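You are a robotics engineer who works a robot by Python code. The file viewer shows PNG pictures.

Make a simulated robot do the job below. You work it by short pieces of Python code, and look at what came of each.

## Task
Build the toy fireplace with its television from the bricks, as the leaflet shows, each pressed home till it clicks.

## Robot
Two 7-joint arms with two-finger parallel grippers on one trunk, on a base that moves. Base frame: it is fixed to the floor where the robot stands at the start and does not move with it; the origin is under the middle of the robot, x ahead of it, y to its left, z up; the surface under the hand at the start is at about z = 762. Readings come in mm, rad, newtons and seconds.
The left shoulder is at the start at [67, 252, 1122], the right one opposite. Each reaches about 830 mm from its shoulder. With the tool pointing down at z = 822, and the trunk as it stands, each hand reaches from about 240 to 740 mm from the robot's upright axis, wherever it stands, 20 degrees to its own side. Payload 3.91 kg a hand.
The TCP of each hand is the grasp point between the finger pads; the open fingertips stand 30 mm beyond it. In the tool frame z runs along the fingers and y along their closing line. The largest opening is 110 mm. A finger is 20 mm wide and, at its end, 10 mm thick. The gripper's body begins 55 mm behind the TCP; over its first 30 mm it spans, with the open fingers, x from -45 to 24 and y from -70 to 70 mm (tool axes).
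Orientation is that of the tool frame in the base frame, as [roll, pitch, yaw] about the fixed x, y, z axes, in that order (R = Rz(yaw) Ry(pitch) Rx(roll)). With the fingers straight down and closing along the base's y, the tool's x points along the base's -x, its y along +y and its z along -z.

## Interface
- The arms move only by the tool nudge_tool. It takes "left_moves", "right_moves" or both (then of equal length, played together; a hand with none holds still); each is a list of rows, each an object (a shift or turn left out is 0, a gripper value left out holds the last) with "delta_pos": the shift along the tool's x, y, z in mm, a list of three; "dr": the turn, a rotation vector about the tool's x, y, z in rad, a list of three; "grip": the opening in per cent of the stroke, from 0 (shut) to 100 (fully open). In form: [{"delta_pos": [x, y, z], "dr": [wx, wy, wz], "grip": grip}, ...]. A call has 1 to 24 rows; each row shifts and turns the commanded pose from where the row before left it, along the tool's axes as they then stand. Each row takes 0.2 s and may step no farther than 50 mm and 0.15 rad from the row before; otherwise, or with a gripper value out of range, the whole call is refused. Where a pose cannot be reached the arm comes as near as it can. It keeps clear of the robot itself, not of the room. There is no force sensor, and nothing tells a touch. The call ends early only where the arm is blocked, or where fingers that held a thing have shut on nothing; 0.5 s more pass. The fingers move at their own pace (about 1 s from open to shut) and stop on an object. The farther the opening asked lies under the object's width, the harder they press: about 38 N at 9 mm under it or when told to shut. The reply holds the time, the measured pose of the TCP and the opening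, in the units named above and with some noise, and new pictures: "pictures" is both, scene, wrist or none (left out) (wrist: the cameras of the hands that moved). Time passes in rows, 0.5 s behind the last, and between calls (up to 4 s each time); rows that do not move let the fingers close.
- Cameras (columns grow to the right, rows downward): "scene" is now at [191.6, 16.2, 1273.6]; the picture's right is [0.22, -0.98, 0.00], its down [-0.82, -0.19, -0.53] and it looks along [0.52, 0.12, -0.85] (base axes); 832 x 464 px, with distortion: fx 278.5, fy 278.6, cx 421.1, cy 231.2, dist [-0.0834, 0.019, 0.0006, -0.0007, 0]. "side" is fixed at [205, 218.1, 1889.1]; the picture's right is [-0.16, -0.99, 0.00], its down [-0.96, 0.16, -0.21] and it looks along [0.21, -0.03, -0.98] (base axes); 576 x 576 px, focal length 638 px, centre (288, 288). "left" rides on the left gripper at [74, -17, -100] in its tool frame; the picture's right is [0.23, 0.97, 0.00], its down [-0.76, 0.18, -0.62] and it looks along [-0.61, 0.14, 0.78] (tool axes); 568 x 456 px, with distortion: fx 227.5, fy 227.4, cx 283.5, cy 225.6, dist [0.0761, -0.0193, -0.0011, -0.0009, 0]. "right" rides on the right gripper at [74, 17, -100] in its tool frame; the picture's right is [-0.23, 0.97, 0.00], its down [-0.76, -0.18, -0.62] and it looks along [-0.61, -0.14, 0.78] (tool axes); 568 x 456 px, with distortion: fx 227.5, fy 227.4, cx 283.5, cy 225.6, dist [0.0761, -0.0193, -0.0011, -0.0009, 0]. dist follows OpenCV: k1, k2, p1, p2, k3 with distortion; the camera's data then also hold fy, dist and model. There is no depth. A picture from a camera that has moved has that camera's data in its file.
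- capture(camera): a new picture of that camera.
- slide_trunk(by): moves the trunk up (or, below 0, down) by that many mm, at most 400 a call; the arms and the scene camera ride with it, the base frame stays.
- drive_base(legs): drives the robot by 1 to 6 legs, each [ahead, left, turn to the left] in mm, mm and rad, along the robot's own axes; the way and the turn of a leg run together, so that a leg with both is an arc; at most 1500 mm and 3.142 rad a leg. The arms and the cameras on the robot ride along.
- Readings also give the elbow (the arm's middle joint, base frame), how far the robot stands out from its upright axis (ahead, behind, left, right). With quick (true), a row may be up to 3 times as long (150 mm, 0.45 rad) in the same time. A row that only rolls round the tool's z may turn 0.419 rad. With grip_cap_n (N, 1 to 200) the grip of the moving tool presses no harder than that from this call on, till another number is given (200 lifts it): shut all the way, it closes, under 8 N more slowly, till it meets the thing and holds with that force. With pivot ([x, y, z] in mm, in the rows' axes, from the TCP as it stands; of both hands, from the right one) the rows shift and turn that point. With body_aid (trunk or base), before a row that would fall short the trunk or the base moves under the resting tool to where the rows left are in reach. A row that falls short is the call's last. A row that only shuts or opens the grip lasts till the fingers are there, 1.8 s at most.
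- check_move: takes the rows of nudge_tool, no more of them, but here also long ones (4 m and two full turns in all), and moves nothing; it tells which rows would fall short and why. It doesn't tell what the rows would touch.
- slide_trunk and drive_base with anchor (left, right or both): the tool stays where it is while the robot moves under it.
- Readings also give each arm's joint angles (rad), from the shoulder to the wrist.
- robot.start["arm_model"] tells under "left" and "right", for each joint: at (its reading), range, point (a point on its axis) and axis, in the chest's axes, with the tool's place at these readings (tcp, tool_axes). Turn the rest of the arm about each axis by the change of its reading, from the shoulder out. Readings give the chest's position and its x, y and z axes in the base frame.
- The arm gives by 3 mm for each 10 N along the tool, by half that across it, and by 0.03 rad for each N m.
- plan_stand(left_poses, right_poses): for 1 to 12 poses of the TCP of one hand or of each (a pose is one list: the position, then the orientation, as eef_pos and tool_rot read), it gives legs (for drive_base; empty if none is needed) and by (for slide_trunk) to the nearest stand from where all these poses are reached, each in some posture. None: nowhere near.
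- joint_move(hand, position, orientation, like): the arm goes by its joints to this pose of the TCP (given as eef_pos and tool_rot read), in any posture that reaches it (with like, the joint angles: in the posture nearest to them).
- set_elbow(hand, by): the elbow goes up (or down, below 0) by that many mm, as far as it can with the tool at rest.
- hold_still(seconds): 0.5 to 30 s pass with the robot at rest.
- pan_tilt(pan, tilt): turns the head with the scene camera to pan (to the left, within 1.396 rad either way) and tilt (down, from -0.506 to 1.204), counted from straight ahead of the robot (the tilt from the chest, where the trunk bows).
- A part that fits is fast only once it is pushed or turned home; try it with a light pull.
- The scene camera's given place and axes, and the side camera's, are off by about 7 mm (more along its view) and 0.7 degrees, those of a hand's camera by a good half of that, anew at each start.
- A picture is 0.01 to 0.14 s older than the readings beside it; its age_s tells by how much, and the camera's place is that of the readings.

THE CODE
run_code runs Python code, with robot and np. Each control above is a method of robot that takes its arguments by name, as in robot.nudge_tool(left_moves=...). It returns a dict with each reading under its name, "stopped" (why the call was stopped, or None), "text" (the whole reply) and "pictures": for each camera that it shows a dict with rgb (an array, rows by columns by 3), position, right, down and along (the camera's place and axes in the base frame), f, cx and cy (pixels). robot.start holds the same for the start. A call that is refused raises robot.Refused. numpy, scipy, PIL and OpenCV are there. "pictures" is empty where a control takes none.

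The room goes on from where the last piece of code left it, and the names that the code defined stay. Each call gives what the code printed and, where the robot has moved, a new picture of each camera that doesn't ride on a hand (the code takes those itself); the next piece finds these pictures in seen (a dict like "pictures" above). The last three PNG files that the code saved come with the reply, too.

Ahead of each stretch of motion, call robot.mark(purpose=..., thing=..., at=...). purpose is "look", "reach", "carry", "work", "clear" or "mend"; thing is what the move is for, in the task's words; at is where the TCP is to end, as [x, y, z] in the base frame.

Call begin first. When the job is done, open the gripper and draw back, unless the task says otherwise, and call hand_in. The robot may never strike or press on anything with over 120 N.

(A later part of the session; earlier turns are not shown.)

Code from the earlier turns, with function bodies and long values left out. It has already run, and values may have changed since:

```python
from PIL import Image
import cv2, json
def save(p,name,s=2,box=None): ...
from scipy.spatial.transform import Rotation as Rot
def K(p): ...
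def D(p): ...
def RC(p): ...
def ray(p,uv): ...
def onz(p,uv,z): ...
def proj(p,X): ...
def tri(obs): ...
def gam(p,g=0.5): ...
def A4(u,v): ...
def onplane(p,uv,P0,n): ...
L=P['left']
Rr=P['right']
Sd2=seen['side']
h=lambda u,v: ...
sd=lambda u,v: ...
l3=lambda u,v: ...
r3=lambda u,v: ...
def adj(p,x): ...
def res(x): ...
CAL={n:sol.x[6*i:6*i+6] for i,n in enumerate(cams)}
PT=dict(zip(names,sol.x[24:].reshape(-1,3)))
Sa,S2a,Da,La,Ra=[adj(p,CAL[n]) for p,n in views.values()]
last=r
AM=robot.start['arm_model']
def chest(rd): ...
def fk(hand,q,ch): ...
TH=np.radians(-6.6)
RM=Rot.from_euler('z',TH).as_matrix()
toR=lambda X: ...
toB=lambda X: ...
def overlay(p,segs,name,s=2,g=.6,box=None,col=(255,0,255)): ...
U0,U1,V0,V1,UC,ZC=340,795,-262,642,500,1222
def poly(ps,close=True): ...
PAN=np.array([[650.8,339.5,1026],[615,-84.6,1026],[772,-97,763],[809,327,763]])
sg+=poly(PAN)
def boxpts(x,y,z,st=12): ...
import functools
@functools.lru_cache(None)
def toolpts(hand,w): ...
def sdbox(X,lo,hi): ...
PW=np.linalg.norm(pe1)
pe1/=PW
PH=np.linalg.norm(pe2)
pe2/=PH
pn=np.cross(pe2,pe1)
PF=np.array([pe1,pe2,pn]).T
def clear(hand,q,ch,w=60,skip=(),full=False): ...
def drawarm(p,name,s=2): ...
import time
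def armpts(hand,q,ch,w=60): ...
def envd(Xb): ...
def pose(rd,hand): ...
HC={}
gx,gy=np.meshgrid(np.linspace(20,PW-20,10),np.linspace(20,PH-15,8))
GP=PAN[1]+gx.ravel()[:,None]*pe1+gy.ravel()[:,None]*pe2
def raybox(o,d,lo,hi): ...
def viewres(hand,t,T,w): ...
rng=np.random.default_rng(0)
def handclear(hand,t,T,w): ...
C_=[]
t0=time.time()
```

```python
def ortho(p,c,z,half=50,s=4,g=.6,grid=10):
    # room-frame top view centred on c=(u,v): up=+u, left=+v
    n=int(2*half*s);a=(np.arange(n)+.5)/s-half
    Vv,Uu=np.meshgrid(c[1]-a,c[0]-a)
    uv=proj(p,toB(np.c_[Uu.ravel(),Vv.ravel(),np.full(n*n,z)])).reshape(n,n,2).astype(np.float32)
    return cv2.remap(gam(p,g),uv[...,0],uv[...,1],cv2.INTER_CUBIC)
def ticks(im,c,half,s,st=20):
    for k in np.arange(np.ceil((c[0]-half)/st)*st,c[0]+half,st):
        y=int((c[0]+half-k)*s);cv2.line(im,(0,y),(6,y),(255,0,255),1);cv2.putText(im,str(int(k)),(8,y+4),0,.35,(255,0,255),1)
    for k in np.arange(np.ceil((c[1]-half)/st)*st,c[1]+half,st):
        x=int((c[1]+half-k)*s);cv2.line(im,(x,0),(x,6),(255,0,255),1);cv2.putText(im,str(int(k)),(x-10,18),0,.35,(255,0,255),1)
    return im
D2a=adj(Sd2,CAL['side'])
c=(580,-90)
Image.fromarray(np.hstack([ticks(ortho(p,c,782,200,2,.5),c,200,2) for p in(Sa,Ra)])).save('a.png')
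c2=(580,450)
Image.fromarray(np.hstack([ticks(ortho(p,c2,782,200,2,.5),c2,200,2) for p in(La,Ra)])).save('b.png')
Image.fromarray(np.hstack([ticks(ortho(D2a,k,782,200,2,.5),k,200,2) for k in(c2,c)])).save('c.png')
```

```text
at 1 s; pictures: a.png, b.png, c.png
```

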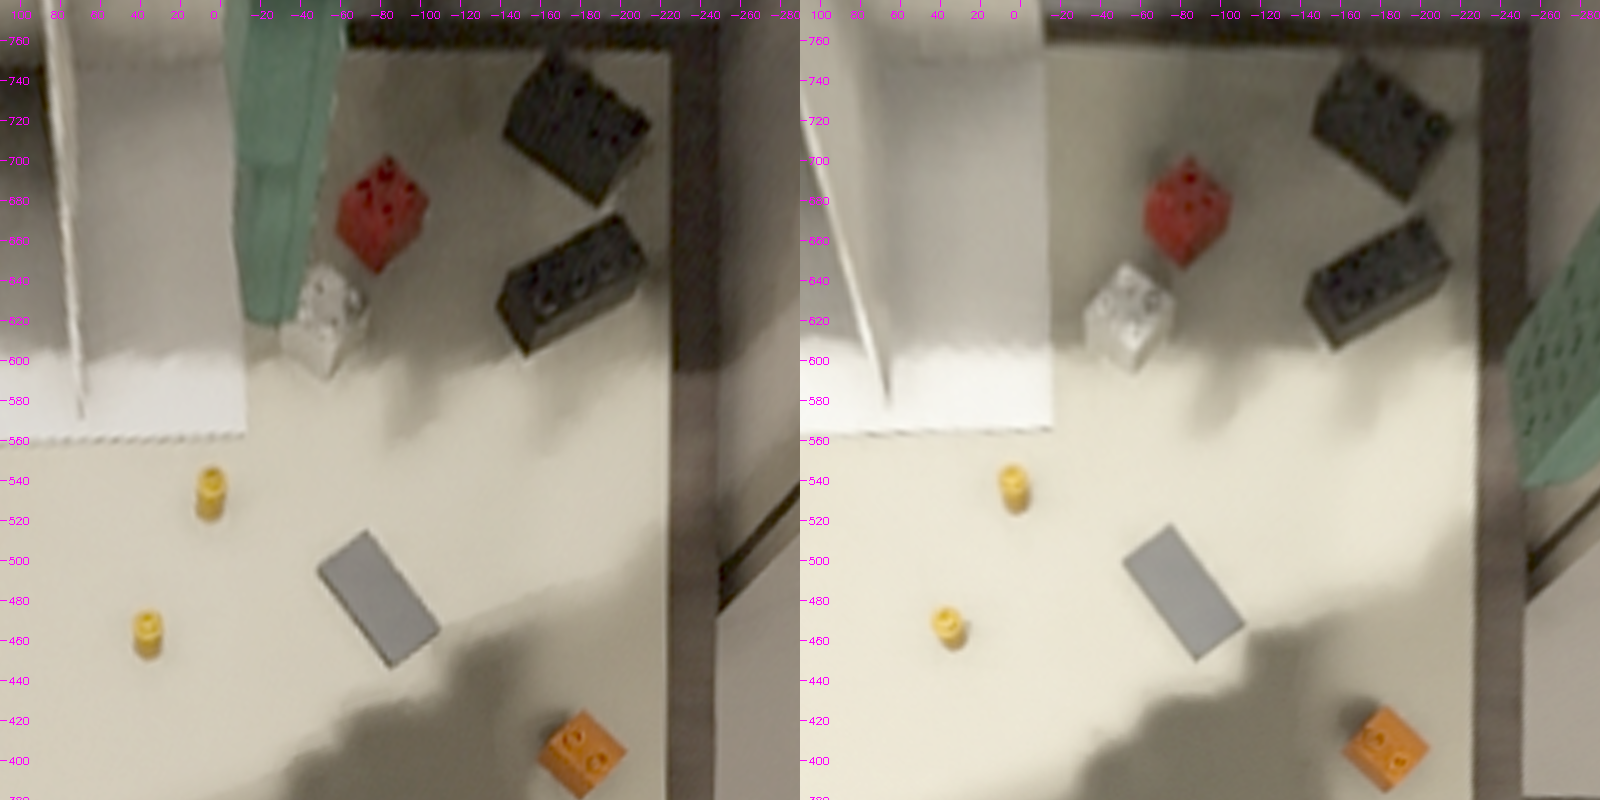

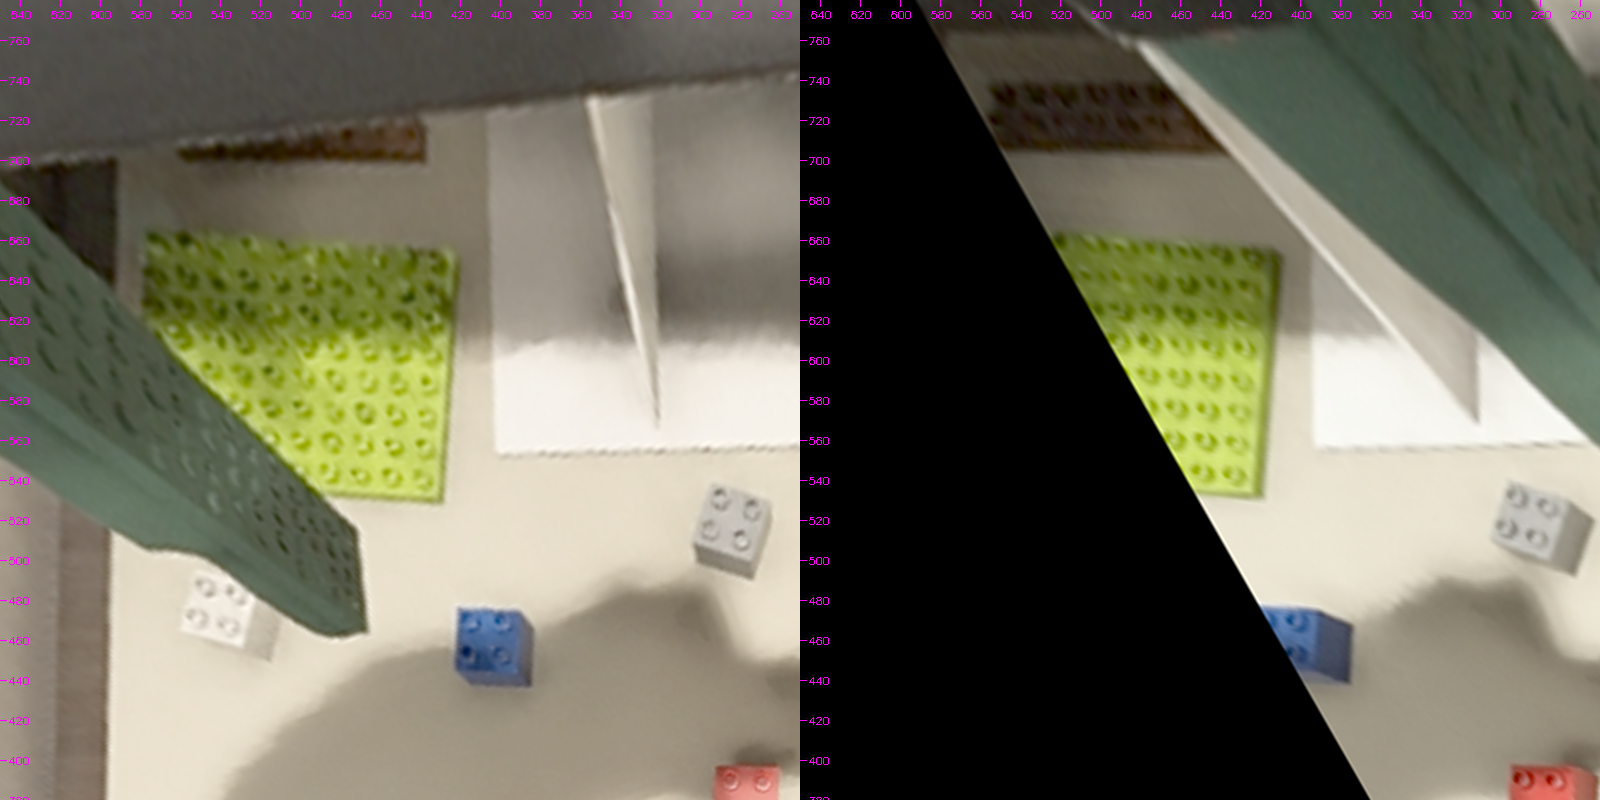

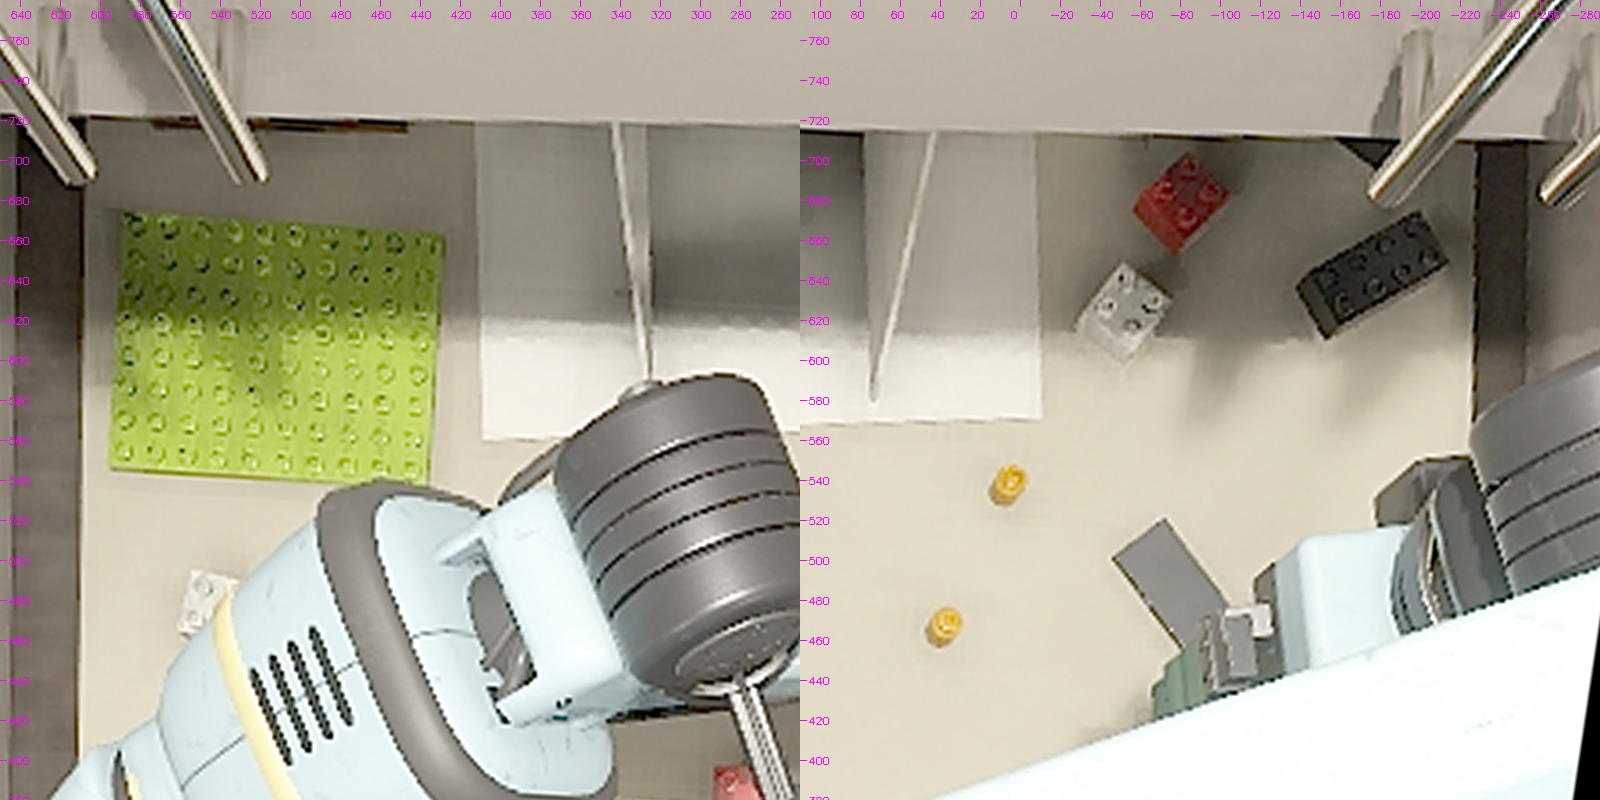

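```python
def swivel(ps):
    sh,el,wr=ps[1],ps[3],ps[5];a=(wr-sh)/np.linalg.norm(wr-sh)
    up=np.array([0,0,1.])-a*a[2];up/=np.linalg.norm(up);lf=np.cross(up,a)
    e=el-sh;return np.arctan2(e@lf,e@up)   # 0 up, +90 deg to the left
def ik(hand,t,T,ch,q0,sw=None,it=40):
    q=np.array(q0,float);lo,hi=np.array(AM[hand]['range']).T
    for _ in range(it):
        t1,T1,ps,ax=fk(hand,q,ch)
        e=np.r_[(t-t1)/300,Rot.from_matrix(T@T1.T).as_rotvec()]
        J=np.r_[np.cross(ax,t1-ps).T/300,ax.T]
        if sw is not None:
            a=(ps[5]-ps[1]);a/=np.linalg.norm(a);ev=ps[3]-ps[1];ev-=a*(ev@a);tg=np.cross(a,ev)/(ev@ev)
            row=np.zeros(7);row[:3]=np.cross(ax[:3],ps[3]-ps[:3])@tg
            row[:5]-=.5*np.cross(ax[:5],ps[5]-ps[:5])@tg
            J=np.vstack([J,.3*row]);e=np.r_[e,.3*((sw-swivel(ps)+np.pi)%(2*np.pi)-np.pi)]
        if np.abs(e).max()<5e-4: return q,True
        for _k in range(2):
            dq=J.T@np.linalg.solve(J@J.T+1e-4*np.eye(len(e)),e)
            bad=((q<=lo+1e-6)&(dq<0))|((q>=hi-1e-6)&(dq>0))
            if not bad.any():break
            J=J*(~bad)
        m=np.abs(dq).max()
        q=np.clip(q+dq*min(1,.35/max(m,1e-9)),lo,hi)
    return q,False
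CH0=chest(last);B0=np.array(last['robot x, y, heading'])
def chest_at(u,v,hd_deg,rd=None):
    rd=rd or last;c,C=chest(rd);b=np.array(rd['robot x, y, heading'])
    Rz=Rot.from_euler('z',np.radians(hd_deg)+TH-b[2]).as_matrix()
    return toB([u,v,0])+Rz@(c-[b[0],b[1],0]),Rz@C
def down(a_deg):  # tool down; tool -x points along room angle a
    return Rot.from_euler('z',np.radians(a_deg)+TH).as_matrix()@np.diag([-1.,1,-1])
TG={'white2':((627,-54,796),[-37,53]),'red2':((680,-83,796),[-40,50]),'black1':((644,-179,796),[-62]),'black2':((722,-180,796),[52,-128,-38]),'orange':((405,-182,796),[-45,45]),
'red1':((380,277,796),[0]),'white1':((477,541,796),[-14,76]),'brown':((733,506,794),[90,-90]),'plL':((613,563,800),[-4,86,-94]),'plR':((607,467,800),[-4,86,-94]),'plR2':((607,467,850),[86,-94])}
Q0={hd:np.array(last[hd+'_joint angles']) for hd in('left','right')}
def best(hand,n,ch):
    b=(-999,)
    t=toB(TG[n][0]);sh=fk(hand,Q0[hand],ch)[2][1];d=np.linalg.norm(t+[0,0,190]-sh)
    if d>632: return ('far',round(d))
    for a in TG[n][1]:
        q=Q0[hand]
        for sw in(90,60,30,120):
            q1,ok=ik(hand,t,down(a),ch,q,np.radians(sw)*(1 if hand=='left' else -1))
            if ok:
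                q=q1;c=clear(hand,q,ch,44,skip=('table',))
                if c[0]>b[0]+1: b=(round(c[0]),c[1],c[2],a,sw,round(d))
    return b
for hand,bp in[('left',(90,0,0)),('left',(90,-100,-25)),('left',(90,-50,-40)),('left',(90,-200,-25)),('right',(90,100,0)),('right',(90,200,0)),('right',(90,450,30)),('right',(90,550,30))]:
    ch=chest_at(*bp);print(hand,bp,toR(fk(hand,Q0[hand],ch)[2][1]))
    for n in TG:print('   ',n,best(hand,n,ch))
```

```text
left (90, 0, 0) [ 160.95  254.9  1122.2 ]
    white2 (-999,)
    red2 ('far', 634)
    black1 ('far', 663)
    black2 ('far', 723)
    orange (-999,)
    red1 (-999,)
    white1 (-999,)
    brown ('far', 640)
    plL (-999,)
    plR (-999,)
    plR2 (-999,)
left (90, -100, -25) [ 262.03  101.03 1122.2 ]
    white2 (-999,)
    red2 (-999,)
    black1 (-999,)
    black2 (-999,)
    orange (-999,)
    red1 (-999,)
    white1 (-999,)
    brown ('far', 636)
    plL (-999,)
    plR (-999,)
    plR2 (-999,)
left (90, -50, -40) [ 308.2    99.66 1122.2 ]
    white2 (-999,)
    red2 (-999,)
    black1 (-999,)
    black2 (-999,)
    orange (-999,)
    red1 (-999,)
    white1 (-999,)
    brown (-999,)
    plL (-999,)
    plR (-999,)
    plR2 (-999,)
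left (90, -200, -25) [ 262.03    1.03 1122.2 ]
    white2 (-999,)
    red2 (-999,)
    black1 (-999,)
    black2 (-999,)
    orange (-999,)
    red1 (-999,)
    white1 (-999,)
    brown ('far', 704)
    plL ('far', 676)
    plR (-999,)
    plR2 (-999,)
right (90, 100, 0) [ 160.95 -149.1  1122.2 ]
    white2 (-999,)
    red2 (-999,)
    black1 (-999,)
    black2 (-999,)
    orange (-999,)
    red1 (-999,)
    white1 ('far', 771)
    brown ('far', 881)
    plL ('far', 854)
    plR ('far', 772)
    plR2 ('far', 765)
right (90, 200, 0) [ 160.95  -49.1  1122.2 ]
    white2 (-999,)
    red2 (-999,)
    black1 (-999,)
    black2 (-999,)
    orange (-999,)
    red1 (-999,)
    white1 ('far', 683)
    brown ('far', 809)
    plL ('far', 772)
    plR ('far', 695)
    plR2 ('far', 687)
right (90, 450, 30) [ 276.    269.75 1122.2 ]
    white2 (-999,)
    red2 (-999,)
    black1 (-999,)
    black2 ('far', 648)
    orange (-999,)
    red1 (-999,)
    white1 (-999,)
    brown (-999,)
    plL (-999,)
    plR (-999,)
    plR2 (-999,)
right (90, 550, 30) [ 276.    369.75 1122.2 ]
    white2 (-999,)
    red2 (-999,)
    black1 ('far', 675)
    black2 ('far', 721)
    orange (-999,)
    red1 (-999,)
    white1 (-999,)
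    brown (-999,)
    plL (-999,)
    plR (-999,)
    plR2 (-999,)
at 1 s; pictures: none, as the robot has not moved
```

```python
def ik(hand,t,T,ch,q0,sw=None,it=40):
    q=np.array(q0,float);lo,hi=np.array(AM[hand]['range']).T
    for _ in range(it):
        t1,T1,ps,ax=fk(hand,q,ch)
        e=np.r_[(t-t1)/300,Rot.from_matrix(T@T1.T).as_rotvec()]
        J=np.r_[np.cross(ax,t1-ps).T/300,ax.T]
        if sw is not None:
            a=(ps[5]-ps[1]);a/=np.linalg.norm(a);ev=ps[3]-ps[1];ev-=a*(ev@a);tg=-np.cross(a,ev)/(ev@ev)
            row=np.zeros(7);row[:3]=np.cross(ax[:3],ps[3]-ps[:3])@tg
            row[:5]-=.5*np.cross(ax[:5],ps[5]-ps[:5])@tg
            J=np.vstack([J,.3*row]);e=np.r_[e,.3*((sw-swivel(ps)+np.pi)%(2*np.pi)-np.pi)]
        if np.abs(e).max()<1e-3: return q,True
        for _k in range(2):
            dq=J.T@np.linalg.solve(J@J.T+1e-4*np.eye(len(e)),e)
            bad=((q<=lo+1e-6)&(dq<0))|((q>=hi-1e-6)&(dq>0))
            if not bad.any():break
            J=J*(~bad)
        m=np.abs(dq).max()
        q=np.clip(q+dq*min(1,.35/max(m,1e-9)),lo,hi)
    return q,False
for hd in Q0: print(np.degrees(swivel(fk(hd,Q0[hd],CH0)[2])))
for hand,bp in[('left',(100,0,0)),('left',(90,-60,-25)),('left',(90,-50,-40)),('left',(90,-200,-25)),('right',(90,100,0)),('right',(90,450,30)),('right',(90,550,30))]:
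    ch=chest_at(*bp);print(hand,bp,toR(fk(hand,Q0[hand],ch)[2][1]))
    for n in TG:print('   ',n,best(hand,n,ch))
```

```text
110.6737876614308
-105.25983812514285
left (100, 0, 0) [ 170.95  254.9  1122.2 ]
    white2 (-11, 'panel', 'fore', -37, 120, 567)
    red2 (-46, 'panel', 'fore', -40, 120, 626)
    black1 ('far', 656)
    black2 ('far', 715)
    orange (58, 'right', 'wrist', -45, 120, 514)
    red1 (-999,)
    white1 (38, 'left', 'fore', -14, 120, 441)
    brown (7, 'panel', 'fore', 90, 90, 631)
    plL (19, 'left', 'wrist', -4, 60, 555)
    plR (3, 'panel', 'wrist', -4, 90, 503)
    plR2 (0, 'panel', 'wrist', -94, 90, 492)
left (90, -60, -25) [ 262.03  141.03 1122.2 ]
    white2 (-19, 'panel', 'fore', -37, 120, 436)
    red2 (-34, 'panel', 'fore', -40, 60, 493)
    black1 (-5, 'panel', 'fore', -62, 60, 517)
    black2 (-1, 'panel', 'fore', -128, 60, 577)
    orange (46, 'strut', 'elbow', -45, 120, 379)
    red1 (-999,)
    white1 (42, 'left', 'wrist', -14, 120, 474)
    brown (-9, 'panel', 'fore', 90, 90, 612)
    plL (20, 'left', 'wrist', -4, 90, 565)
    plR (-1, 'panel', 'wrist', -4, 90, 493)
    plR2 (-2, 'panel', 'wrist', -94, 90, 482)
left (90, -50, -40) [ 308.2    99.66 1122.2 ]
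    white2 (-22, 'panel', 'fore', -37, 120, 379)
    red2 (-22, 'panel', 'fore', -40, 60, 436)
    black1 (-5, 'cab', 'elbow', -62, 60, 457)
    black2 (10, 'cab', 'elbow', -128, 60, 518)
    orange (1, 'strut', 'elbow', -45, 120, 327)
    red1 (-999,)
    white1 (43, 'left', 'wrist', -14, 120, 492)
    brown (-18, 'panel', 'fore', 90, 90, 604)
    plL (21, 'left', 'wrist', -4, 120, 570)
    plR (-2, 'panel', 'wrist', -4, 90, 492)
    plR2 (-3, 'panel', 'wrist', -94, 90, 481)
left (90, -200, -25) [ 262.03    1.03 1122.2 ]
    white2 (-9, 'panel', 'wrist', -37, 120, 393)
    red2 (-40, 'panel', 'fore', -40, 60, 448)
    black1 (10, 'panel', 'fore', -62, 120, 444)
    black2 (8, 'cab', 'elbow', -128, 60, 513)
    orange (55, 'right', 'wrist', -45, 120, 269)
    red1 (179, 'hdl', 'upper', 0, 90, 330)
    white1 (46, 'left', 'wrist', 76, 90, 597)
    brown ('far', 704)
    plL ('far', 676)
    plR (-3, 'panel', 'wrist', -4, 90, 595)
    plR2 (2, 'panel', 'wrist', -94, 30, 586)
right (90, 100, 0) [ 160.95 -149.1  1122.2 ]
    white2 (-1, 'panel', 'wrist', -37, 120, 495)
    red2 (-13, 'right', 'fore', -40, 120, 541)
    black1 (-55, 'right', 'fore', -62, 120, 503)
    black2 (-34, 'right', 'fore', -128, 120, 578)
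    orange (56, 'right', 'wrist', -45, 90, 281)
    red1 (141, 'panel', 'elbow', 0, 120, 498)
    white1 ('far', 771)
    brown ('far', 881)
    plL ('far', 854)
    plR ('far', 772)
    plR2 ('far', 765)
right (90, 450, 30) [ 276.    269.75 1122.2 ]
    white2 (-14, 'panel', 'wrist', -37, 90, 497)
    red2 (2, 'panel', 'fore', -40, 120, 553)
    black1 (24, 'right', 'wrist', -62, 90, 596)
    black2 ('far', 648)
    orange (67, 'right', 'motor', -45, 90, 489)
    red1 (-999,)
    white1 (30, 'strut', 'elbow', -14, 120, 364)
    brown (3, 'wall', 'wrist', -90, 60, 533)
    plL (-7, 'panel', 'fore', -4, 60, 466)
    plR (-19, 'panel', 'fore', -4, 120, 407)
    plR2 (-39, 'panel', 'fore', -94, 90, 394)
right (90, 550, 30) [ 276.    369.75 1122.2 ]
    white2 (-16, 'panel', 'wrist', -37, 90, 567)
    red2 (-32, 'panel', 'fore', -40, 120, 622)
    black1 ('far', 675)
    black2 ('far', 721)
    orange (-999,)
    red1 (-999,)
    white1 (49, 'left', 'motor', 76, 120, 297)
    brown (4, 'wall', 'wrist', -90, 60, 497)
    plL (1, 'panel', 'fore', -4, 120, 410)
    plR (-5, 'panel', 'fore', -4, 120, 369)
    plR2 (-30, 'panel', 'fore', -94, 120, 355)
at 1 s; pictures: none, as the robot has not moved
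```

```python
def down(a_deg,tilt=0):  # tool -x along room angle a; tilt>0: wrist leans back toward the camera side
    return Rot.from_euler('z',np.radians(a_deg)+TH).as_matrix()@np.diag([-1.,1,-1])@Rot.from_euler('y',-np.radians(tilt)).as_matrix()
print(toR(down(0,20)[:,2]))
TG={'white2':((627,-54,774),[-37,53]),'red2':((680,-83,774),[-40,50]),'black1':((644,-179,774),[-62,28]),'black2':((722,-180,774),[52,-38]),'orange':((405,-182,774),[-45,45]),
'red1':((380,277,774),[0,90,180,-90]),'y1':((467,37,774),[0,90,-90]),'white1':((477,541,774),[-14,76]),'brown':((733,506,772),[90,-90,0]),'plL':((613,563,778),[-4,86]),'plR':((607,467,778),[-4,86,-94]),'plR2':((607,467,830),[-4,86,-94])}
def best(hand,n,ch,tilt):
    b=(-999,)
    for a in TG[n][1]:
        T=down(a,tilt);t=toB(TG[n][0])-22*T[:,2];sh=fk(hand,Q0[hand],ch)[2][1];d=np.linalg.norm(t-190*T[:,2]-sh)
        if d>630: continue
        q=Q0[hand]
        for sw in(110,85,60):
            q1,ok=ik(hand,t,T,ch,q,np.radians(sw)*(1 if hand=='left' else -1),25)
            if ok:
                q=q1;c=clear(hand,q,ch,44,skip=('table',))
                if c[0]>b[0]+1: b=(round(c[0]),c[1],c[2],a,sw,round(d))
    return b
for hand,bp in[('left',(90,-60,-20)),('left',(80,-120,-30)),('left',(60,-60,-30))]:
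    ch=chest_at(*bp);print(hand,bp,toR(fk(hand,Q0[hand],ch)[2][1]),clear('right',Q0['right'],ch,110))
    for n in TG:print('   ',n,[best(hand,n,ch,t) for t in(0,15,30)])
```

```text
[ 0.34 -0.   -0.94]
left (90, -60, -20) [ 243.86  155.26 1122.2 ] (29.51389433036701, 'right', 'wrist')
    white2 [(-27, 'panel', 'fore', -37, 110, 457), (-4, 'panel', 'wrist', -37, 110, 408), (32, 'strut', 'body', -37, 110, 371)]
    red2 [(-39, 'panel', 'fore', -40, 60, 515), (-30, 'panel', 'fore', -40, 110, 466), (8, 'panel', 'fore', 50, 110, 514)]
    black1 [(-5, 'panel', 'fore', -62, 60, 539), (-12, 'right', 'cam', 28, 110, 523), (6, 'strut', 'fore', -62, 110, 456)]
    black2 [(-7, 'panel', 'fore', -38, 60, 600), (-31, 'panel', 'fore', -38, 60, 548), (-22, 'panel', 'fore', -38, 110, 506)]
    orange [(30, 'panel', 'elbow', -45, 110, 398), (45, 'panel', 'elbow', 45, 110, 421), (46, 'panel', 'elbow', -45, 110, 321)]
    red1 [(-999,), (171, 'strut', 'tip', -90, 110, 265), (171, 'strut', 'tip', -90, 110, 312)]
    y1 [(91, 'panel', 'elbow', 0, 110, 287), (84, 'strut', 'tip', -90, 110, 273), (84, 'strut', 'tip', -90, 110, 278)]
    white1 [(41, 'left', 'wrist', -14, 110, 471), (70, 'left', 'motor', 76, 110, 424), (81, 'left', 'tip', 76, 110, 388)]
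    brown [(-9, 'panel', 'fore', 90, 110, 618), (16, 'panel', 'fore', 0, 110, 577), (34, 'panel', 'wrist', 0, 110, 546)]
    plL [(20, 'left', 'wrist', -4, 110, 566), (39, 'panel', 'wrist', 86, 110, 527), (13, 'left', 'wrist', -4, 110, 517)]
    plR [(-1, 'panel', 'wrist', -4, 110, 497), (40, 'panel', 'wrist', -4, 85, 463), (84, 'panel', 'motor', -4, 110, 440)]
    plR2 [(-2, 'panel', 'wrist', -4, 110, 485), (36, 'left', 'cam', -94, 110, 526), (60, 'panel', 'motor', -4, 110, 424)]
left (80, -120, -30) [ 268.9    65.27 1122.2 ] (80.48126577542865, 'right', 'wrist')
    white2 [(-21, 'panel', 'fore', -37, 110, 401), (0, 'panel', 'fore', 53, 110, 391), (32, 'strut', 'body', -37, 110, 324)]
    red2 [(-34, 'panel', 'fore', -40, 60, 458), (-24, 'panel', 'fore', -40, 110, 412), (7, 'panel', 'fore', 50, 110, 444)]
    black1 [(-3, 'cab', 'elbow', -62, 60, 468), (-12, 'panel', 'fore', -62, 110, 425), (9, 'strut', 'fore', -62, 110, 395)]
    black2 [(11, 'panel', 'fore', -38, 60, 533), (-18, 'panel', 'fore', -38, 60, 483), (-19, 'panel', 'fore', -38, 110, 443)]
    orange [(13, 'panel', 'elbow', -45, 110, 313), (21, 'panel', 'elbow', -45, 110, 271), (-999,)]
    red1 [(180, 'hdl', 'upper', 0, 110, 275), (180, 'hdl', 'upper', 0, 110, 262), (180, 'hdl', 'upper', 0, 110, 268)]
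    y1 [(-999,), (-999,), (84, 'strut', 'tip', -90, 110, 269)]
    white1 [(44, 'left', 'wrist', -14, 110, 537), (70, 'left', 'motor', 76, 110, 487), (81, 'left', 'tip', 76, 110, 447)]
    brown [(-999,), (-14, 'panel', 'fore', 0, 110, 619), (30, 'panel', 'fore', 0, 110, 592)]
    plL [(23, 'left', 'wrist', -4, 110, 619), (38, 'panel', 'fore', 86, 110, 576), (19, 'left', 'wrist', -4, 60, 581)]
    plR [(-3, 'panel', 'wrist', -4, 110, 541), (36, 'left', 'cam', -94, 110, 587), (83, 'panel', 'wrist', -4, 110, 497)]
    plR2 [(-2, 'panel', 'wrist', -4, 110, 531), (36, 'left', 'cam', -94, 110, 577), (60, 'panel', 'motor', -4, 110, 483)]
left (60, -60, -30) [ 248.9   125.27 1122.2 ] (100.48126577542865, 'right', 'wrist')
    white2 [(-25, 'panel', 'fore', -37, 110, 440), (-4, 'panel', 'wrist', -37, 110, 392), (32, 'strut', 'body', -37, 110, 356)]
    red2 [(-37, 'panel', 'fore', -40, 60, 498), (-28, 'panel', 'fore', -40, 110, 449), (8, 'panel', 'fore', 50, 110, 493)]
    black1 [(-4, 'panel', 'fore', -62, 60, 517), (-13, 'panel', 'fore', -62, 110, 472), (7, 'strut', 'fore', -62, 110, 437)]
    black2 [(-2, 'panel', 'fore', -38, 60, 579), (-27, 'panel', 'fore', -38, 60, 528), (-21, 'panel', 'fore', -38, 110, 486)]
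    orange [(25, 'panel', 'elbow', -45, 110, 371), (37, 'panel', 'elbow', 45, 110, 393), (43, 'panel', 'elbow', -45, 110, 296)]
    red1 [(-999,), (171, 'strut', 'tip', -90, 110, 284), (171, 'strut', 'tip', -90, 110, 333)]
    y1 [(96, 'panel', 'wrist', 0, 110, 272), (84, 'strut', 'tip', -90, 110, 263), (84, 'strut', 'tip', -90, 110, 274)]
    white1 [(42, 'left', 'wrist', -14, 110, 493), (70, 'left', 'motor', 76, 110, 445), (81, 'left', 'tip', 76, 110, 407)]
    brown [(-999,), (7, 'panel', 'fore', 0, 110, 592), (35, 'panel', 'wrist', 0, 110, 562)]
    plL [(20, 'left', 'wrist', -4, 110, 585), (39, 'panel', 'wrist', 86, 110, 544), (14, 'left', 'wrist', -4, 110, 539)]
    plR [(-2, 'panel', 'wrist', -4, 110, 512), (38, 'panel', 'wrist', -4, 85, 480), (84, 'panel', 'motor', -4, 110, 460)]
    plR2 [(-2, 'panel', 'wrist', -4, 110, 501), (36, 'left', 'cam', -94, 110, 544), (60, 'panel', 'motor', -4, 110, 444)]
at 1 s; pictures: none, as the robot has not moved
```

```python
BA=(75,30,-22);chA=chest_at(*BA);print(toR(fk('left',Q0['left'],chA)[2][1]),clear('right',Q0['right'],chA,110))
def mkT(z,x):
    z=toB(z);z/=np.linalg.norm(z);x=toB(x);x-=z*(x@z);x/=np.linalg.norm(x);return np.array([x,np.cross(z,x),z]).T
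T=mkT([.14,-.72,-.68],[.7,-.4,.55]);t=toB([680,385,1010])
q0=Q0['left'].copy();q0[6]-=2.5
q,ok=ik('left',t,T,chA,q0,np.radians(100));print(q,ok,clear('left',q,chA,110))
lo,hi=np.array(AM['left']['range']).T
def sc(q):
    if (q<lo+.06).any() or (q>hi-.06).any(): return -9-np.maximum(0,np.maximum(lo+.06-q,q-hi+.06)).sum()
    t,T,ps,_=fk('left',q,chA);v=viewres('left',t,T,110)
    return np.sqrt(np.minimum(v,.7)).mean()-.02*max(0,24-clear('left',q,chA,110)[0])-.01*max(0,abs(np.degrees(swivel(ps))-105)-10)
s=sc(q);t0=time.time()
while time.time()-t0<25:
    q1=q+rng.normal(size=7)*rng.choice([.01,.03,.08])*np.array([1,1,1,1,2,2,3]);s1=sc(q1)
    if s1>s:q,s=q1,s1
tL,TL,ps,_=fk('left',q,chA);qL=q
print(s,q,toR(tL),toR(TL[:,2]),toR(TL[:,0]),toR(ps[[1,3,5]]),np.degrees(swivel(ps)),sorted(clear('left',q,chA,110,full=True))[:4], toR(tL+TL@HC['left'][0]))
print(viewres('left',tL,TL,110).reshape(8,10))
for sw in(70,85,100,115,130,145):
    q1,ok=ik('left',tL,TL,chA,q,np.radians(sw));print(sw,ok,clear('left',q1,chA,110))
```

```text
[ 236.27  239.76 1122.2 ] (65.94946567042496, 'cab', 'wrist')
[ 0.28  1.3   0.66  1.84  1.92 -1.51 -3.  ] False (-14.354367830296269, 'cab', 'wrist')
0.5553876623406996 [ 0.42  1.3   0.42  1.74  1.9  -1.42 -2.89] [ 685.92  310.62 1012.01] [ 0.18 -0.66 -0.73] [ 0.93 -0.12  0.34] [[ 236.27  239.76 1122.2 ]
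 [ 377.97  531.97 1043.71]
 [ 651.22  436.05 1150.38]] 114.75128728164682 [(21.536571218644212, 'wall', 'cam'), (21.84278615825724, 'cab', 'wrist'), (22.18920286611916, 'panel', 'motor'), (39.41322371295279, 'strut', 'tip')] [ 741.8   380.73 1097.42]
[[0.33 0.38 0.45 0.54 0.   0.83 1.06 0.   0.   0.  ]
 [0.31 0.36 0.43 0.51 0.61 0.76 0.95 1.23 0.   0.  ]
 [0.29 0.34 0.4  0.47 0.56 0.68 0.83 1.03 1.25 0.  ]
 [0.28 0.32 0.37 0.43 0.51 0.6  0.73 0.87 0.   1.22]
 [0.26 0.3  0.34 0.39 0.46 0.54 0.63 0.   0.87 1.02]
 [0.24 0.28 0.31 0.36 0.41 0.48 0.55 0.64 0.74 0.86]
 [0.23 0.26 0.29 0.33 0.37 0.43 0.49 0.56 0.64 0.73]
 [0.21 0.24 0.27 0.3  0.34 0.38 0.43 0.49 0.55 0.63]]
70 False (16.179809156013107, 'cab', 'fore')
85 False (13.615280051116542, 'cab', 'fore')
100 True (21.06393567595933, 'cab', 'wrist')
115 True (21.535629526653906, 'wall', 'cam')
130 True (21.537181826370897, 'wall', 'cam')
145 True (13.07119207343716, 'panel', 'fore')
at 1 s; pictures: none, as the robot has not moved
```

```python
q=qL.copy();q[6]=2.9
s=sc(q);t0=time.time()
while time.time()-t0<25:
    q1=q+rng.normal(size=7)*rng.choice([.005,.02,.06])*np.array([1,1,1,1,2,2,3]);s1=sc(q1)
    if s1>s:q,s=q1,s1
tL,TL,ps,_=fk('left',q,chA);qL2=q
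print(s,q,toR(tL),toR(TL[:,2]),toR(TL[:,0]),toR(ps[[1,3,5]]),np.degrees(swivel(ps)),sorted(clear('left',q,chA,110,full=True))[:4], toR(tL+TL@HC['left'][0]))
print(viewres('left',tL,TL,110).reshape(8,10))
for sw in(70,85,100,115,130,145):
    q1,ok=ik('left',tL,TL,chA,q,np.radians(sw));print(sw,ok,q1,clear('left',q1,chA,110))
```

```text
0.5549680307555531 [ 0.43  1.32  0.39  1.7   1.82 -1.38  2.87] [ 706.23  326.83 1004.9 ] [ 0.26 -0.6  -0.76] [ 0.66 -0.46  0.59] [[ 236.27  239.76 1122.2 ]
 [ 380.02  532.25 1048.62]
 [ 657.22  440.75 1148.79]] 113.54342131149073 [(24.069291376831416, 'wall', 'cam'), (24.222214214146295, 'panel', 'tip'), (24.7524661374689, 'cab', 'wrist'), (42.97844366412926, 'strut', 'tip')] [ 742.13  364.11 1117.4 ]
[[0.   0.57 0.65 0.75 0.88 1.05 0.   0.   0.   0.  ]
 [0.44 0.5  0.56 0.65 0.75 0.88 0.   1.23 0.   0.  ]
 [0.39 0.44 0.49 0.56 0.64 0.73 0.85 0.97 0.   0.  ]
 [0.35 0.39 0.43 0.48 0.54 0.61 0.69 0.77 0.84 0.  ]
 [0.31 0.34 0.38 0.42 0.47 0.52 0.57 0.62 0.67 0.  ]
 [0.28 0.3  0.33 0.37 0.4  0.44 0.48 0.52 0.55 0.58]
 [0.25 0.27 0.29 0.32 0.35 0.38 0.41 0.43 0.46 0.  ]
 [0.22 0.24 0.26 0.28 0.3  0.33 0.35 0.37 0.   0.  ]]
70 False [-1.15  1.49  1.69  1.71  2.09 -1.09  2.75] (20.063033776423026, 'cab', 'fore')
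85 False [-1.15  1.5   1.71  1.71  2.08 -1.11  2.76] (16.75122137823064, 'cab', 'fore')
100 True [-0.09  1.47  0.75  1.7   1.98 -1.21  2.81] (23.340363815018918, 'cab', 'fore')
115 True [ 0.46  1.3   0.38  1.7   1.8  -1.4   2.88] (24.021580144839618, 'wall', 'cam')
130 True [ 0.66  1.12  0.38  1.7   1.63 -1.6   2.91] (24.070005067039233, 'wall', 'cam')
145 True [ 0.8   0.95  0.43  1.7   1.47 -1.81  2.9 ] (12.489586757477184, 'panel', 'fore')
at 1 s; pictures: none, as the robot has not moved
```

```python
from scipy.spatial.transform import Slerp
from scipy.ndimage import gaussian_filter1d
CMD={hd:pose(last,hd) for hd in('left','right')}
def rv(A,B): return Rot.from_matrix(A.T@B).as_rotvec()
def path(start,wps,v=40,w=.13,blend=15,ease=(True,True)):
    W=[start]+list(wps);ts=np.array([a for a,_ in W]);Rs=Rot.from_matrix(np.array([b for _,b in W]))
    seg=[max(np.linalg.norm(ts[i+1]-ts[i]),np.linalg.norm(rv(W[i][1],W[i+1][1]))*v/w,1e-3) for i in range(len(W)-1)]
    s=np.r_[0,np.cumsum(seg)];N=max(int(s[-1]),8);g=np.linspace(0,s[-1],N+1)
    X=np.array([np.interp(g,s,ts[:,k]) for k in range(3)]).T;Qs=Slerp(s,Rs)(np.clip(g,0,s[-1])).as_quat()
    for i in range(1,len(Qs)):
        if Qs[i]@Qs[i-1]<0:Qs[i]*=-1
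    Z=np.c_[X,Qs]
    if len(W)>2 and blend>0:
        m=min(N,int(4*blend)+1);Zp=np.vstack([2*Z[0]-Z[m:0:-1],Z,2*Z[-1]-Z[-2:-m-2:-1]])
        Z1=gaussian_filter1d(Zp,blend,axis=0,truncate=min(3,m/blend*.95))[m:m+N+1];Z1[0]=Z[0];Z1[-1]=Z[-1];Z=Z1
    n=1
    while True:
        k=np.arange(n);sp=np.ones(n)
        if ease[0]:sp=np.minimum(sp,.4+.35*k)
        if ease[1]:sp=np.minimum(sp,.3+.35*k[::-1])
        if sp.sum()*v>=s[-1]:break
        n+=1
    ss=np.cumsum(sp)/sp.sum()*s[-1]
    Zs=np.array([np.interp(ss,g,Z[:,k]) for k in range(7)]).T
    return [(z[:3],Rot.from_quat(z[3:]).as_matrix()) for z in Zs]
def rows(start,ps,grip=None):
    out=[];t,T=start
    for i,(t1,T1) in enumerate(ps):
        d={'delta_pos':[float(x) for x in (t1-t)@T],'dr':[float(x) for x in rv(T,T1)]}
        g=grip.get(i) if isinstance(grip,dict) else (grip if i==0 else None)
        if g is not None:d['grip']=float(np.clip(g/110*100,0,100))
        out.append(d);t,T=t1,T1
    return out
def sim(hand,ps,ch=None,q=None,w=None,sw=None,skip=(),show=False):
    ch=ch or chest(last);q=np.array(last[hand+'_joint angles']) if q is None else q;w=last[hand+'_gripper_width'] if w is None else w
    worst=(999,);bad=[]
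    for i,(t,T) in enumerate(ps):
        s=None
        if sw is not None:
            s0=swivel(fk(hand,q,ch)[2]);s=s0+np.clip(np.radians(sw)-s0,-.1,.1)
        q1,ok=ik(hand,t,T,ch,q,s)
        if not ok:q1,ok=ik(hand,t,T,ch,q)
        q=q1
        if not ok:bad.append(i)
        c=clear(hand,q,ch,w,skip)
        if show:print(i,ok,q,round(np.degrees(swivel(fk(hand,q,ch)[2]))),c)
        if c[0]<worst[0]:worst=(round(c[0],1),c[1],c[2],i)
    print('n',len(ps),'worst',worst,'bad',bad,'q',q,'sw',round(np.degrees(swivel(fk(hand,q,ch)[2]))))
    return q
def status(hand='left'):
    t,T=pose(last,hand);q=last[hand+'_joint angles']
    print('t',last['time_s'],'stop',last['stopped'],'room',toR(t),'err',toR(t-CMD[hand][0]),np.degrees(rv(CMD[hand][1],T)),'w',last[hand+'_gripper_width'],'\n q',q,'sw',round(np.degrees(swivel(fk(hand,q,chest(last))[2]))),clear(hand,q,chest(last),last[hand+'_gripper_width']),'base',last['robot x, y, heading'],'chest',last['chest position'])
LOG=[]
def run(ps,hand='left',grip=None,quiet=False,**kw):
    global last
    R_=rows(CMD[hand],ps,grip)
    for i in range(0,len(R_),24):
        last=robot.nudge_tool(**{hand+'_moves':R_[i:i+24]},**kw);CMD[hand]=ps[min(i+24,len(ps))-1]
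        LOG.append((CMD[hand],{k:v for k,v in last.items() if k!='pictures'}))
        if last['stopped']:
            print(last['text']);status(hand);CMD[hand]=pose(last,hand);raise RuntimeError('stopped')
    if not quiet:status(hand)
W1=mkT([.2,-.05,-1],[-.1,-1,0]);W1=(toB([480,500,1130])+190*W1[:,2],W1)
W2=mkT([.28,-.1,-.95],[.6,-.75,.2]);W2=(toB([655,530,1142])+190*W2[:,2],W2)
p1=path(CMD['left'],[W1]);q=sim('left',p1);sim('left',p1,sw=90)
for f in np.linspace(0,1,6):
    b=np.array([-3.6,-3,6.6])*(1-f)+np.array(BA)*f;ch=chest_at(*b);q,ok=ik('left',*W1,ch,q);print(ok,q,clear('left',q,ch,110),clear('right',Q0['right'],ch,110))
p2=path(W1,[W2,(tL,TL)],v=25,w=.08)
for sw in(None,100,115,130):sim('left',p2,chA,q,sw=sw)
print(robot.check_move(left_moves=rows(CMD['left'],p1))['text'])
```

```text
n 13 worst (28.3, 'hdl', 'wrist', 4) bad [] q [ 1.65  1.05 -0.95  1.53  1.34 -1.61  1.74] sw 109
n 13 worst (28.4, 'hdl', 'wrist', 4) bad [] q [ 2.09  1.11 -1.58  1.53  1.57 -1.38  1.77] sw 90
True [ 1.65  1.05 -0.95  1.53  1.34 -1.61  1.74] (53.129156009975645, 'cab', 'wrist') (9.152649172765564, 'right', 'elbow')
True [ 1.53  1.28 -0.9   1.7   1.43 -1.54  1.81] (49.87296116195512, 'left', 'fore') (25.39740191973543, 'hdl', 'wrist')
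True [ 1.42  1.55 -0.89  1.85  1.54 -1.41  1.85] (44.07506120246208, 'left', 'fore') (32.989515374563396, 'hdl', 'wrist')
True [ 1.34  1.83 -0.97  1.97  1.66 -1.21  1.85] (45.318479682155456, 'left', 'fore') (52.580588655241925, 'hdl', 'wrist')
True [ 1.34  2.08 -1.12  2.08  1.75 -1.04  1.81] (52.64234970351052, 'left', 'fore') (59.91422066704554, 'right', 'fore')
True [ 1.39  2.29 -1.28  2.15  1.8  -0.94  1.74] (51.437411873351934, 'cab', 'fore') (65.94946567042496, 'cab', 'wrist')
n 20 worst (-2.5, 'cab', 'fore', 6) bad [] q [ 1.33  1.66 -0.83  1.7   2.15 -1.07  2.73] sw 88
n 20 worst (2.6, 'panel', 'tip', 13) bad [] q [ 2.94  1.66 -2.3   1.7   2.   -1.19  2.8 ] sw 99
n 20 worst (2.6, 'panel', 'tip', 13) bad [] q [ 2.79  1.65 -2.17  1.7   2.02 -1.18  2.8 ] sw 97
n 20 worst (2.6, 'panel', 'tip', 13) bad [] q [ 2.79  1.65 -2.17  1.7   2.02 -1.18  2.8 ] sw 97
every row is in reach
at 1 s; pictures: scene, side
```

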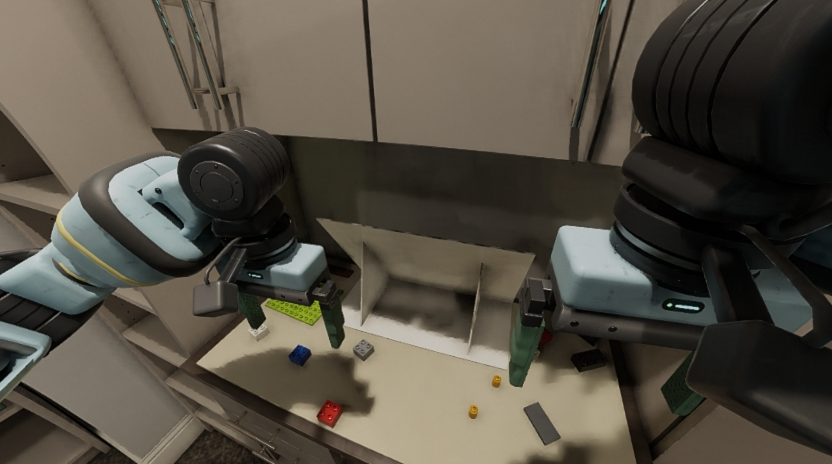

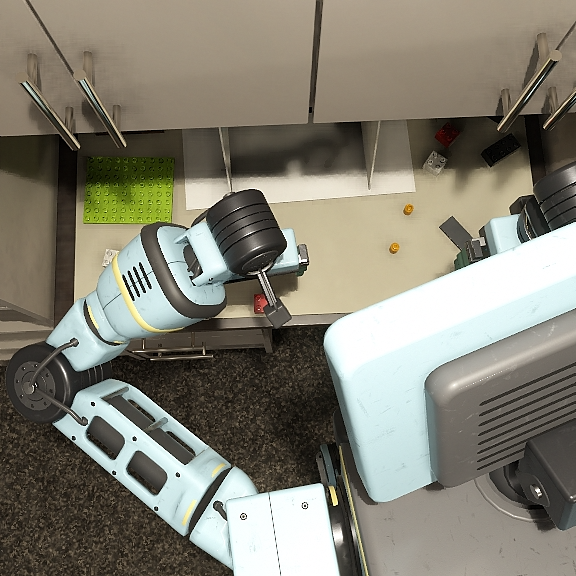

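```python
BA=(108,0,-7);chA=chest_at(*BA);print(toR(fk('left',Q0['left'],chA)[2][1]))
def ride(P_,ch0,ch1):
    M=ch1[1]@np.linalg.inv(ch0[1]);U_,_,Vt=np.linalg.svd(M);M=U_@Vt
    return ch1[0]+M@(P_[0]-ch0[0]),M@P_[1]
def wp(wr,z,x):
    T=mkT(z,x);return (toB(wr)+190*T[:,2],T)
W1=wp([530,470,1130],[.05,.05,-1],[-.5,-1,0])
W2=wp([650,545,1135],[.28,-.08,-.95],[.55,-.8,.2])
W3=wp([665,520,1146],[.27,-.4,-.87],[.66,-.58,.45])
W1p=ride(W1,chA,chest(last));print(toR(W1p[0]))
RP=(np.array([285.,-400,900]),Rot.from_euler('z',-.5).as_matrix()@CMD['right'][1])
p1=path(CMD['left'],[W1p]);q=sim('left',p1)
pr=path(CMD['right'],[(np.array([320.,-250,1000]),Rot.from_euler('z',-.25).as_matrix()@CMD['right'][1]),RP],blend=50,v=42);qr=sim('right',pr,show=True)
for f in np.linspace(0,1,6):
    b=np.array([-3.6,-3,6.6])*(1-f)+np.array(BA)*f;ch=chest_at(*b);print(clear('left',q,ch,110),clear('right',qr,ch,110))
p2=path(W1,[W2,W3,(tL,TL)],v=25,w=.08)
for sw in(None,100,115,130):sim('left',p2,chA,q,sw=sw)
```

```text
[ 209.49  244.35 1122.2 ]
[303.06 564.46 940.47]
n 12 worst (45.0, 'left', 'motor', 11) bad [] q [ 1.49  1.71 -1.04  2.02  1.56 -1.49  1.56] sw 85
0 True [ 2.12  0.46 -1.04  2.12 -1.21  2.   -1.37] -106 (11.754549877454338, 'right', 'elbow')
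1 True [ 2.08  0.54 -1.04  2.2  -1.21  1.99 -1.35] -106 (18.90842815439379, 'right', 'elbow')
2 True [ 2.02  0.66 -1.03  2.29 -1.23  1.97 -1.35] -107 (33.4279584718231, 'right', 'elbow')
3 True [ 1.96  0.78 -1.02  2.37 -1.26  1.95 -1.36] -107 (54.44892432213794, 'right', 'elbow')
4 True [ 1.89  0.92 -1.    2.44 -1.3   1.93 -1.41] -107 (72.80706470193257, 'right', 'fore')
5 True [ 1.81  1.06 -0.99  2.49 -1.36  1.88 -1.47] -105 (85.7970631410376, 'right', 'fore')
6 False [ 1.85  1.24 -1.12  2.51 -1.41  1.77 -1.57] -99 (81.1636851692106, 'right', 'wrist')
7 False [ 2.11  1.39 -1.49  2.51 -1.45  1.64 -1.67] -92 (79.05466808446425, 'right', 'wrist')
8 False [ 2.35  1.52 -1.83  2.51 -1.53  1.58 -1.75] -90 (84.52976557241288, 'right', 'wrist')
9 False [ 2.37  1.65 -1.92  2.51 -1.62  1.57 -1.83] -90 (95.62906496388638, 'right', 'wrist')
10 True [ 2.35  1.73 -1.94  2.49 -1.67  1.55 -1.88] -90 (100.28448284765255, 'right', 'wrist')
11 True [ 2.34  1.76 -1.95  2.48 -1.69  1.54 -1.91] -90 (101.90792296311082, 'right', 'wrist')
n 12 worst (11.8, 'right', 'elbow', 0) bad [6, 7, 8, 9] q [ 2.34  1.76 -1.95  2.48 -1.69  1.54 -1.91] sw -90
(45.019486907755855, 'left', 'motor') (101.93260576855073, 'right', 'wrist')
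(44.07482315139072, 'left', 'wrist') (97.79465243447845, 'right', 'wrist')
(47.92941308190767, 'left', 'fore') (94.3991146924431, 'right', 'wrist')
(46.96397608595073, 'left', 'fore') (91.48299318817664, 'right', 'motor')
(50.96775678178163, 'cab', 'wrist') (88.85782808231596, 'right', 'motor')
(29.280671785551135, 'panel', 'finger') (86.93446769848566, 'right', 'motor')
n 26 worst (6.4, 'panel', 'cam', 5) bad [] q [ 1.56  1.23 -0.85  1.6   1.9  -1.3   2.82] sw 107
n 26 worst (6.5, 'panel', 'cam', 5) bad [] q [ 1.78  1.28 -1.14  1.6   1.98 -1.21  2.79] sw 100
n 26 worst (6.5, 'panel', 'cam', 5) bad [] q [ 1.39  1.16 -0.58  1.6   1.79 -1.4   2.85] sw 115
n 26 worst (6.5, 'panel', 'cam', 5) bad [] q [ 1.23  0.99 -0.25  1.6   1.61 -1.59  2.87] sw 130
at 1 s; pictures: none, as the robot has not moved
```

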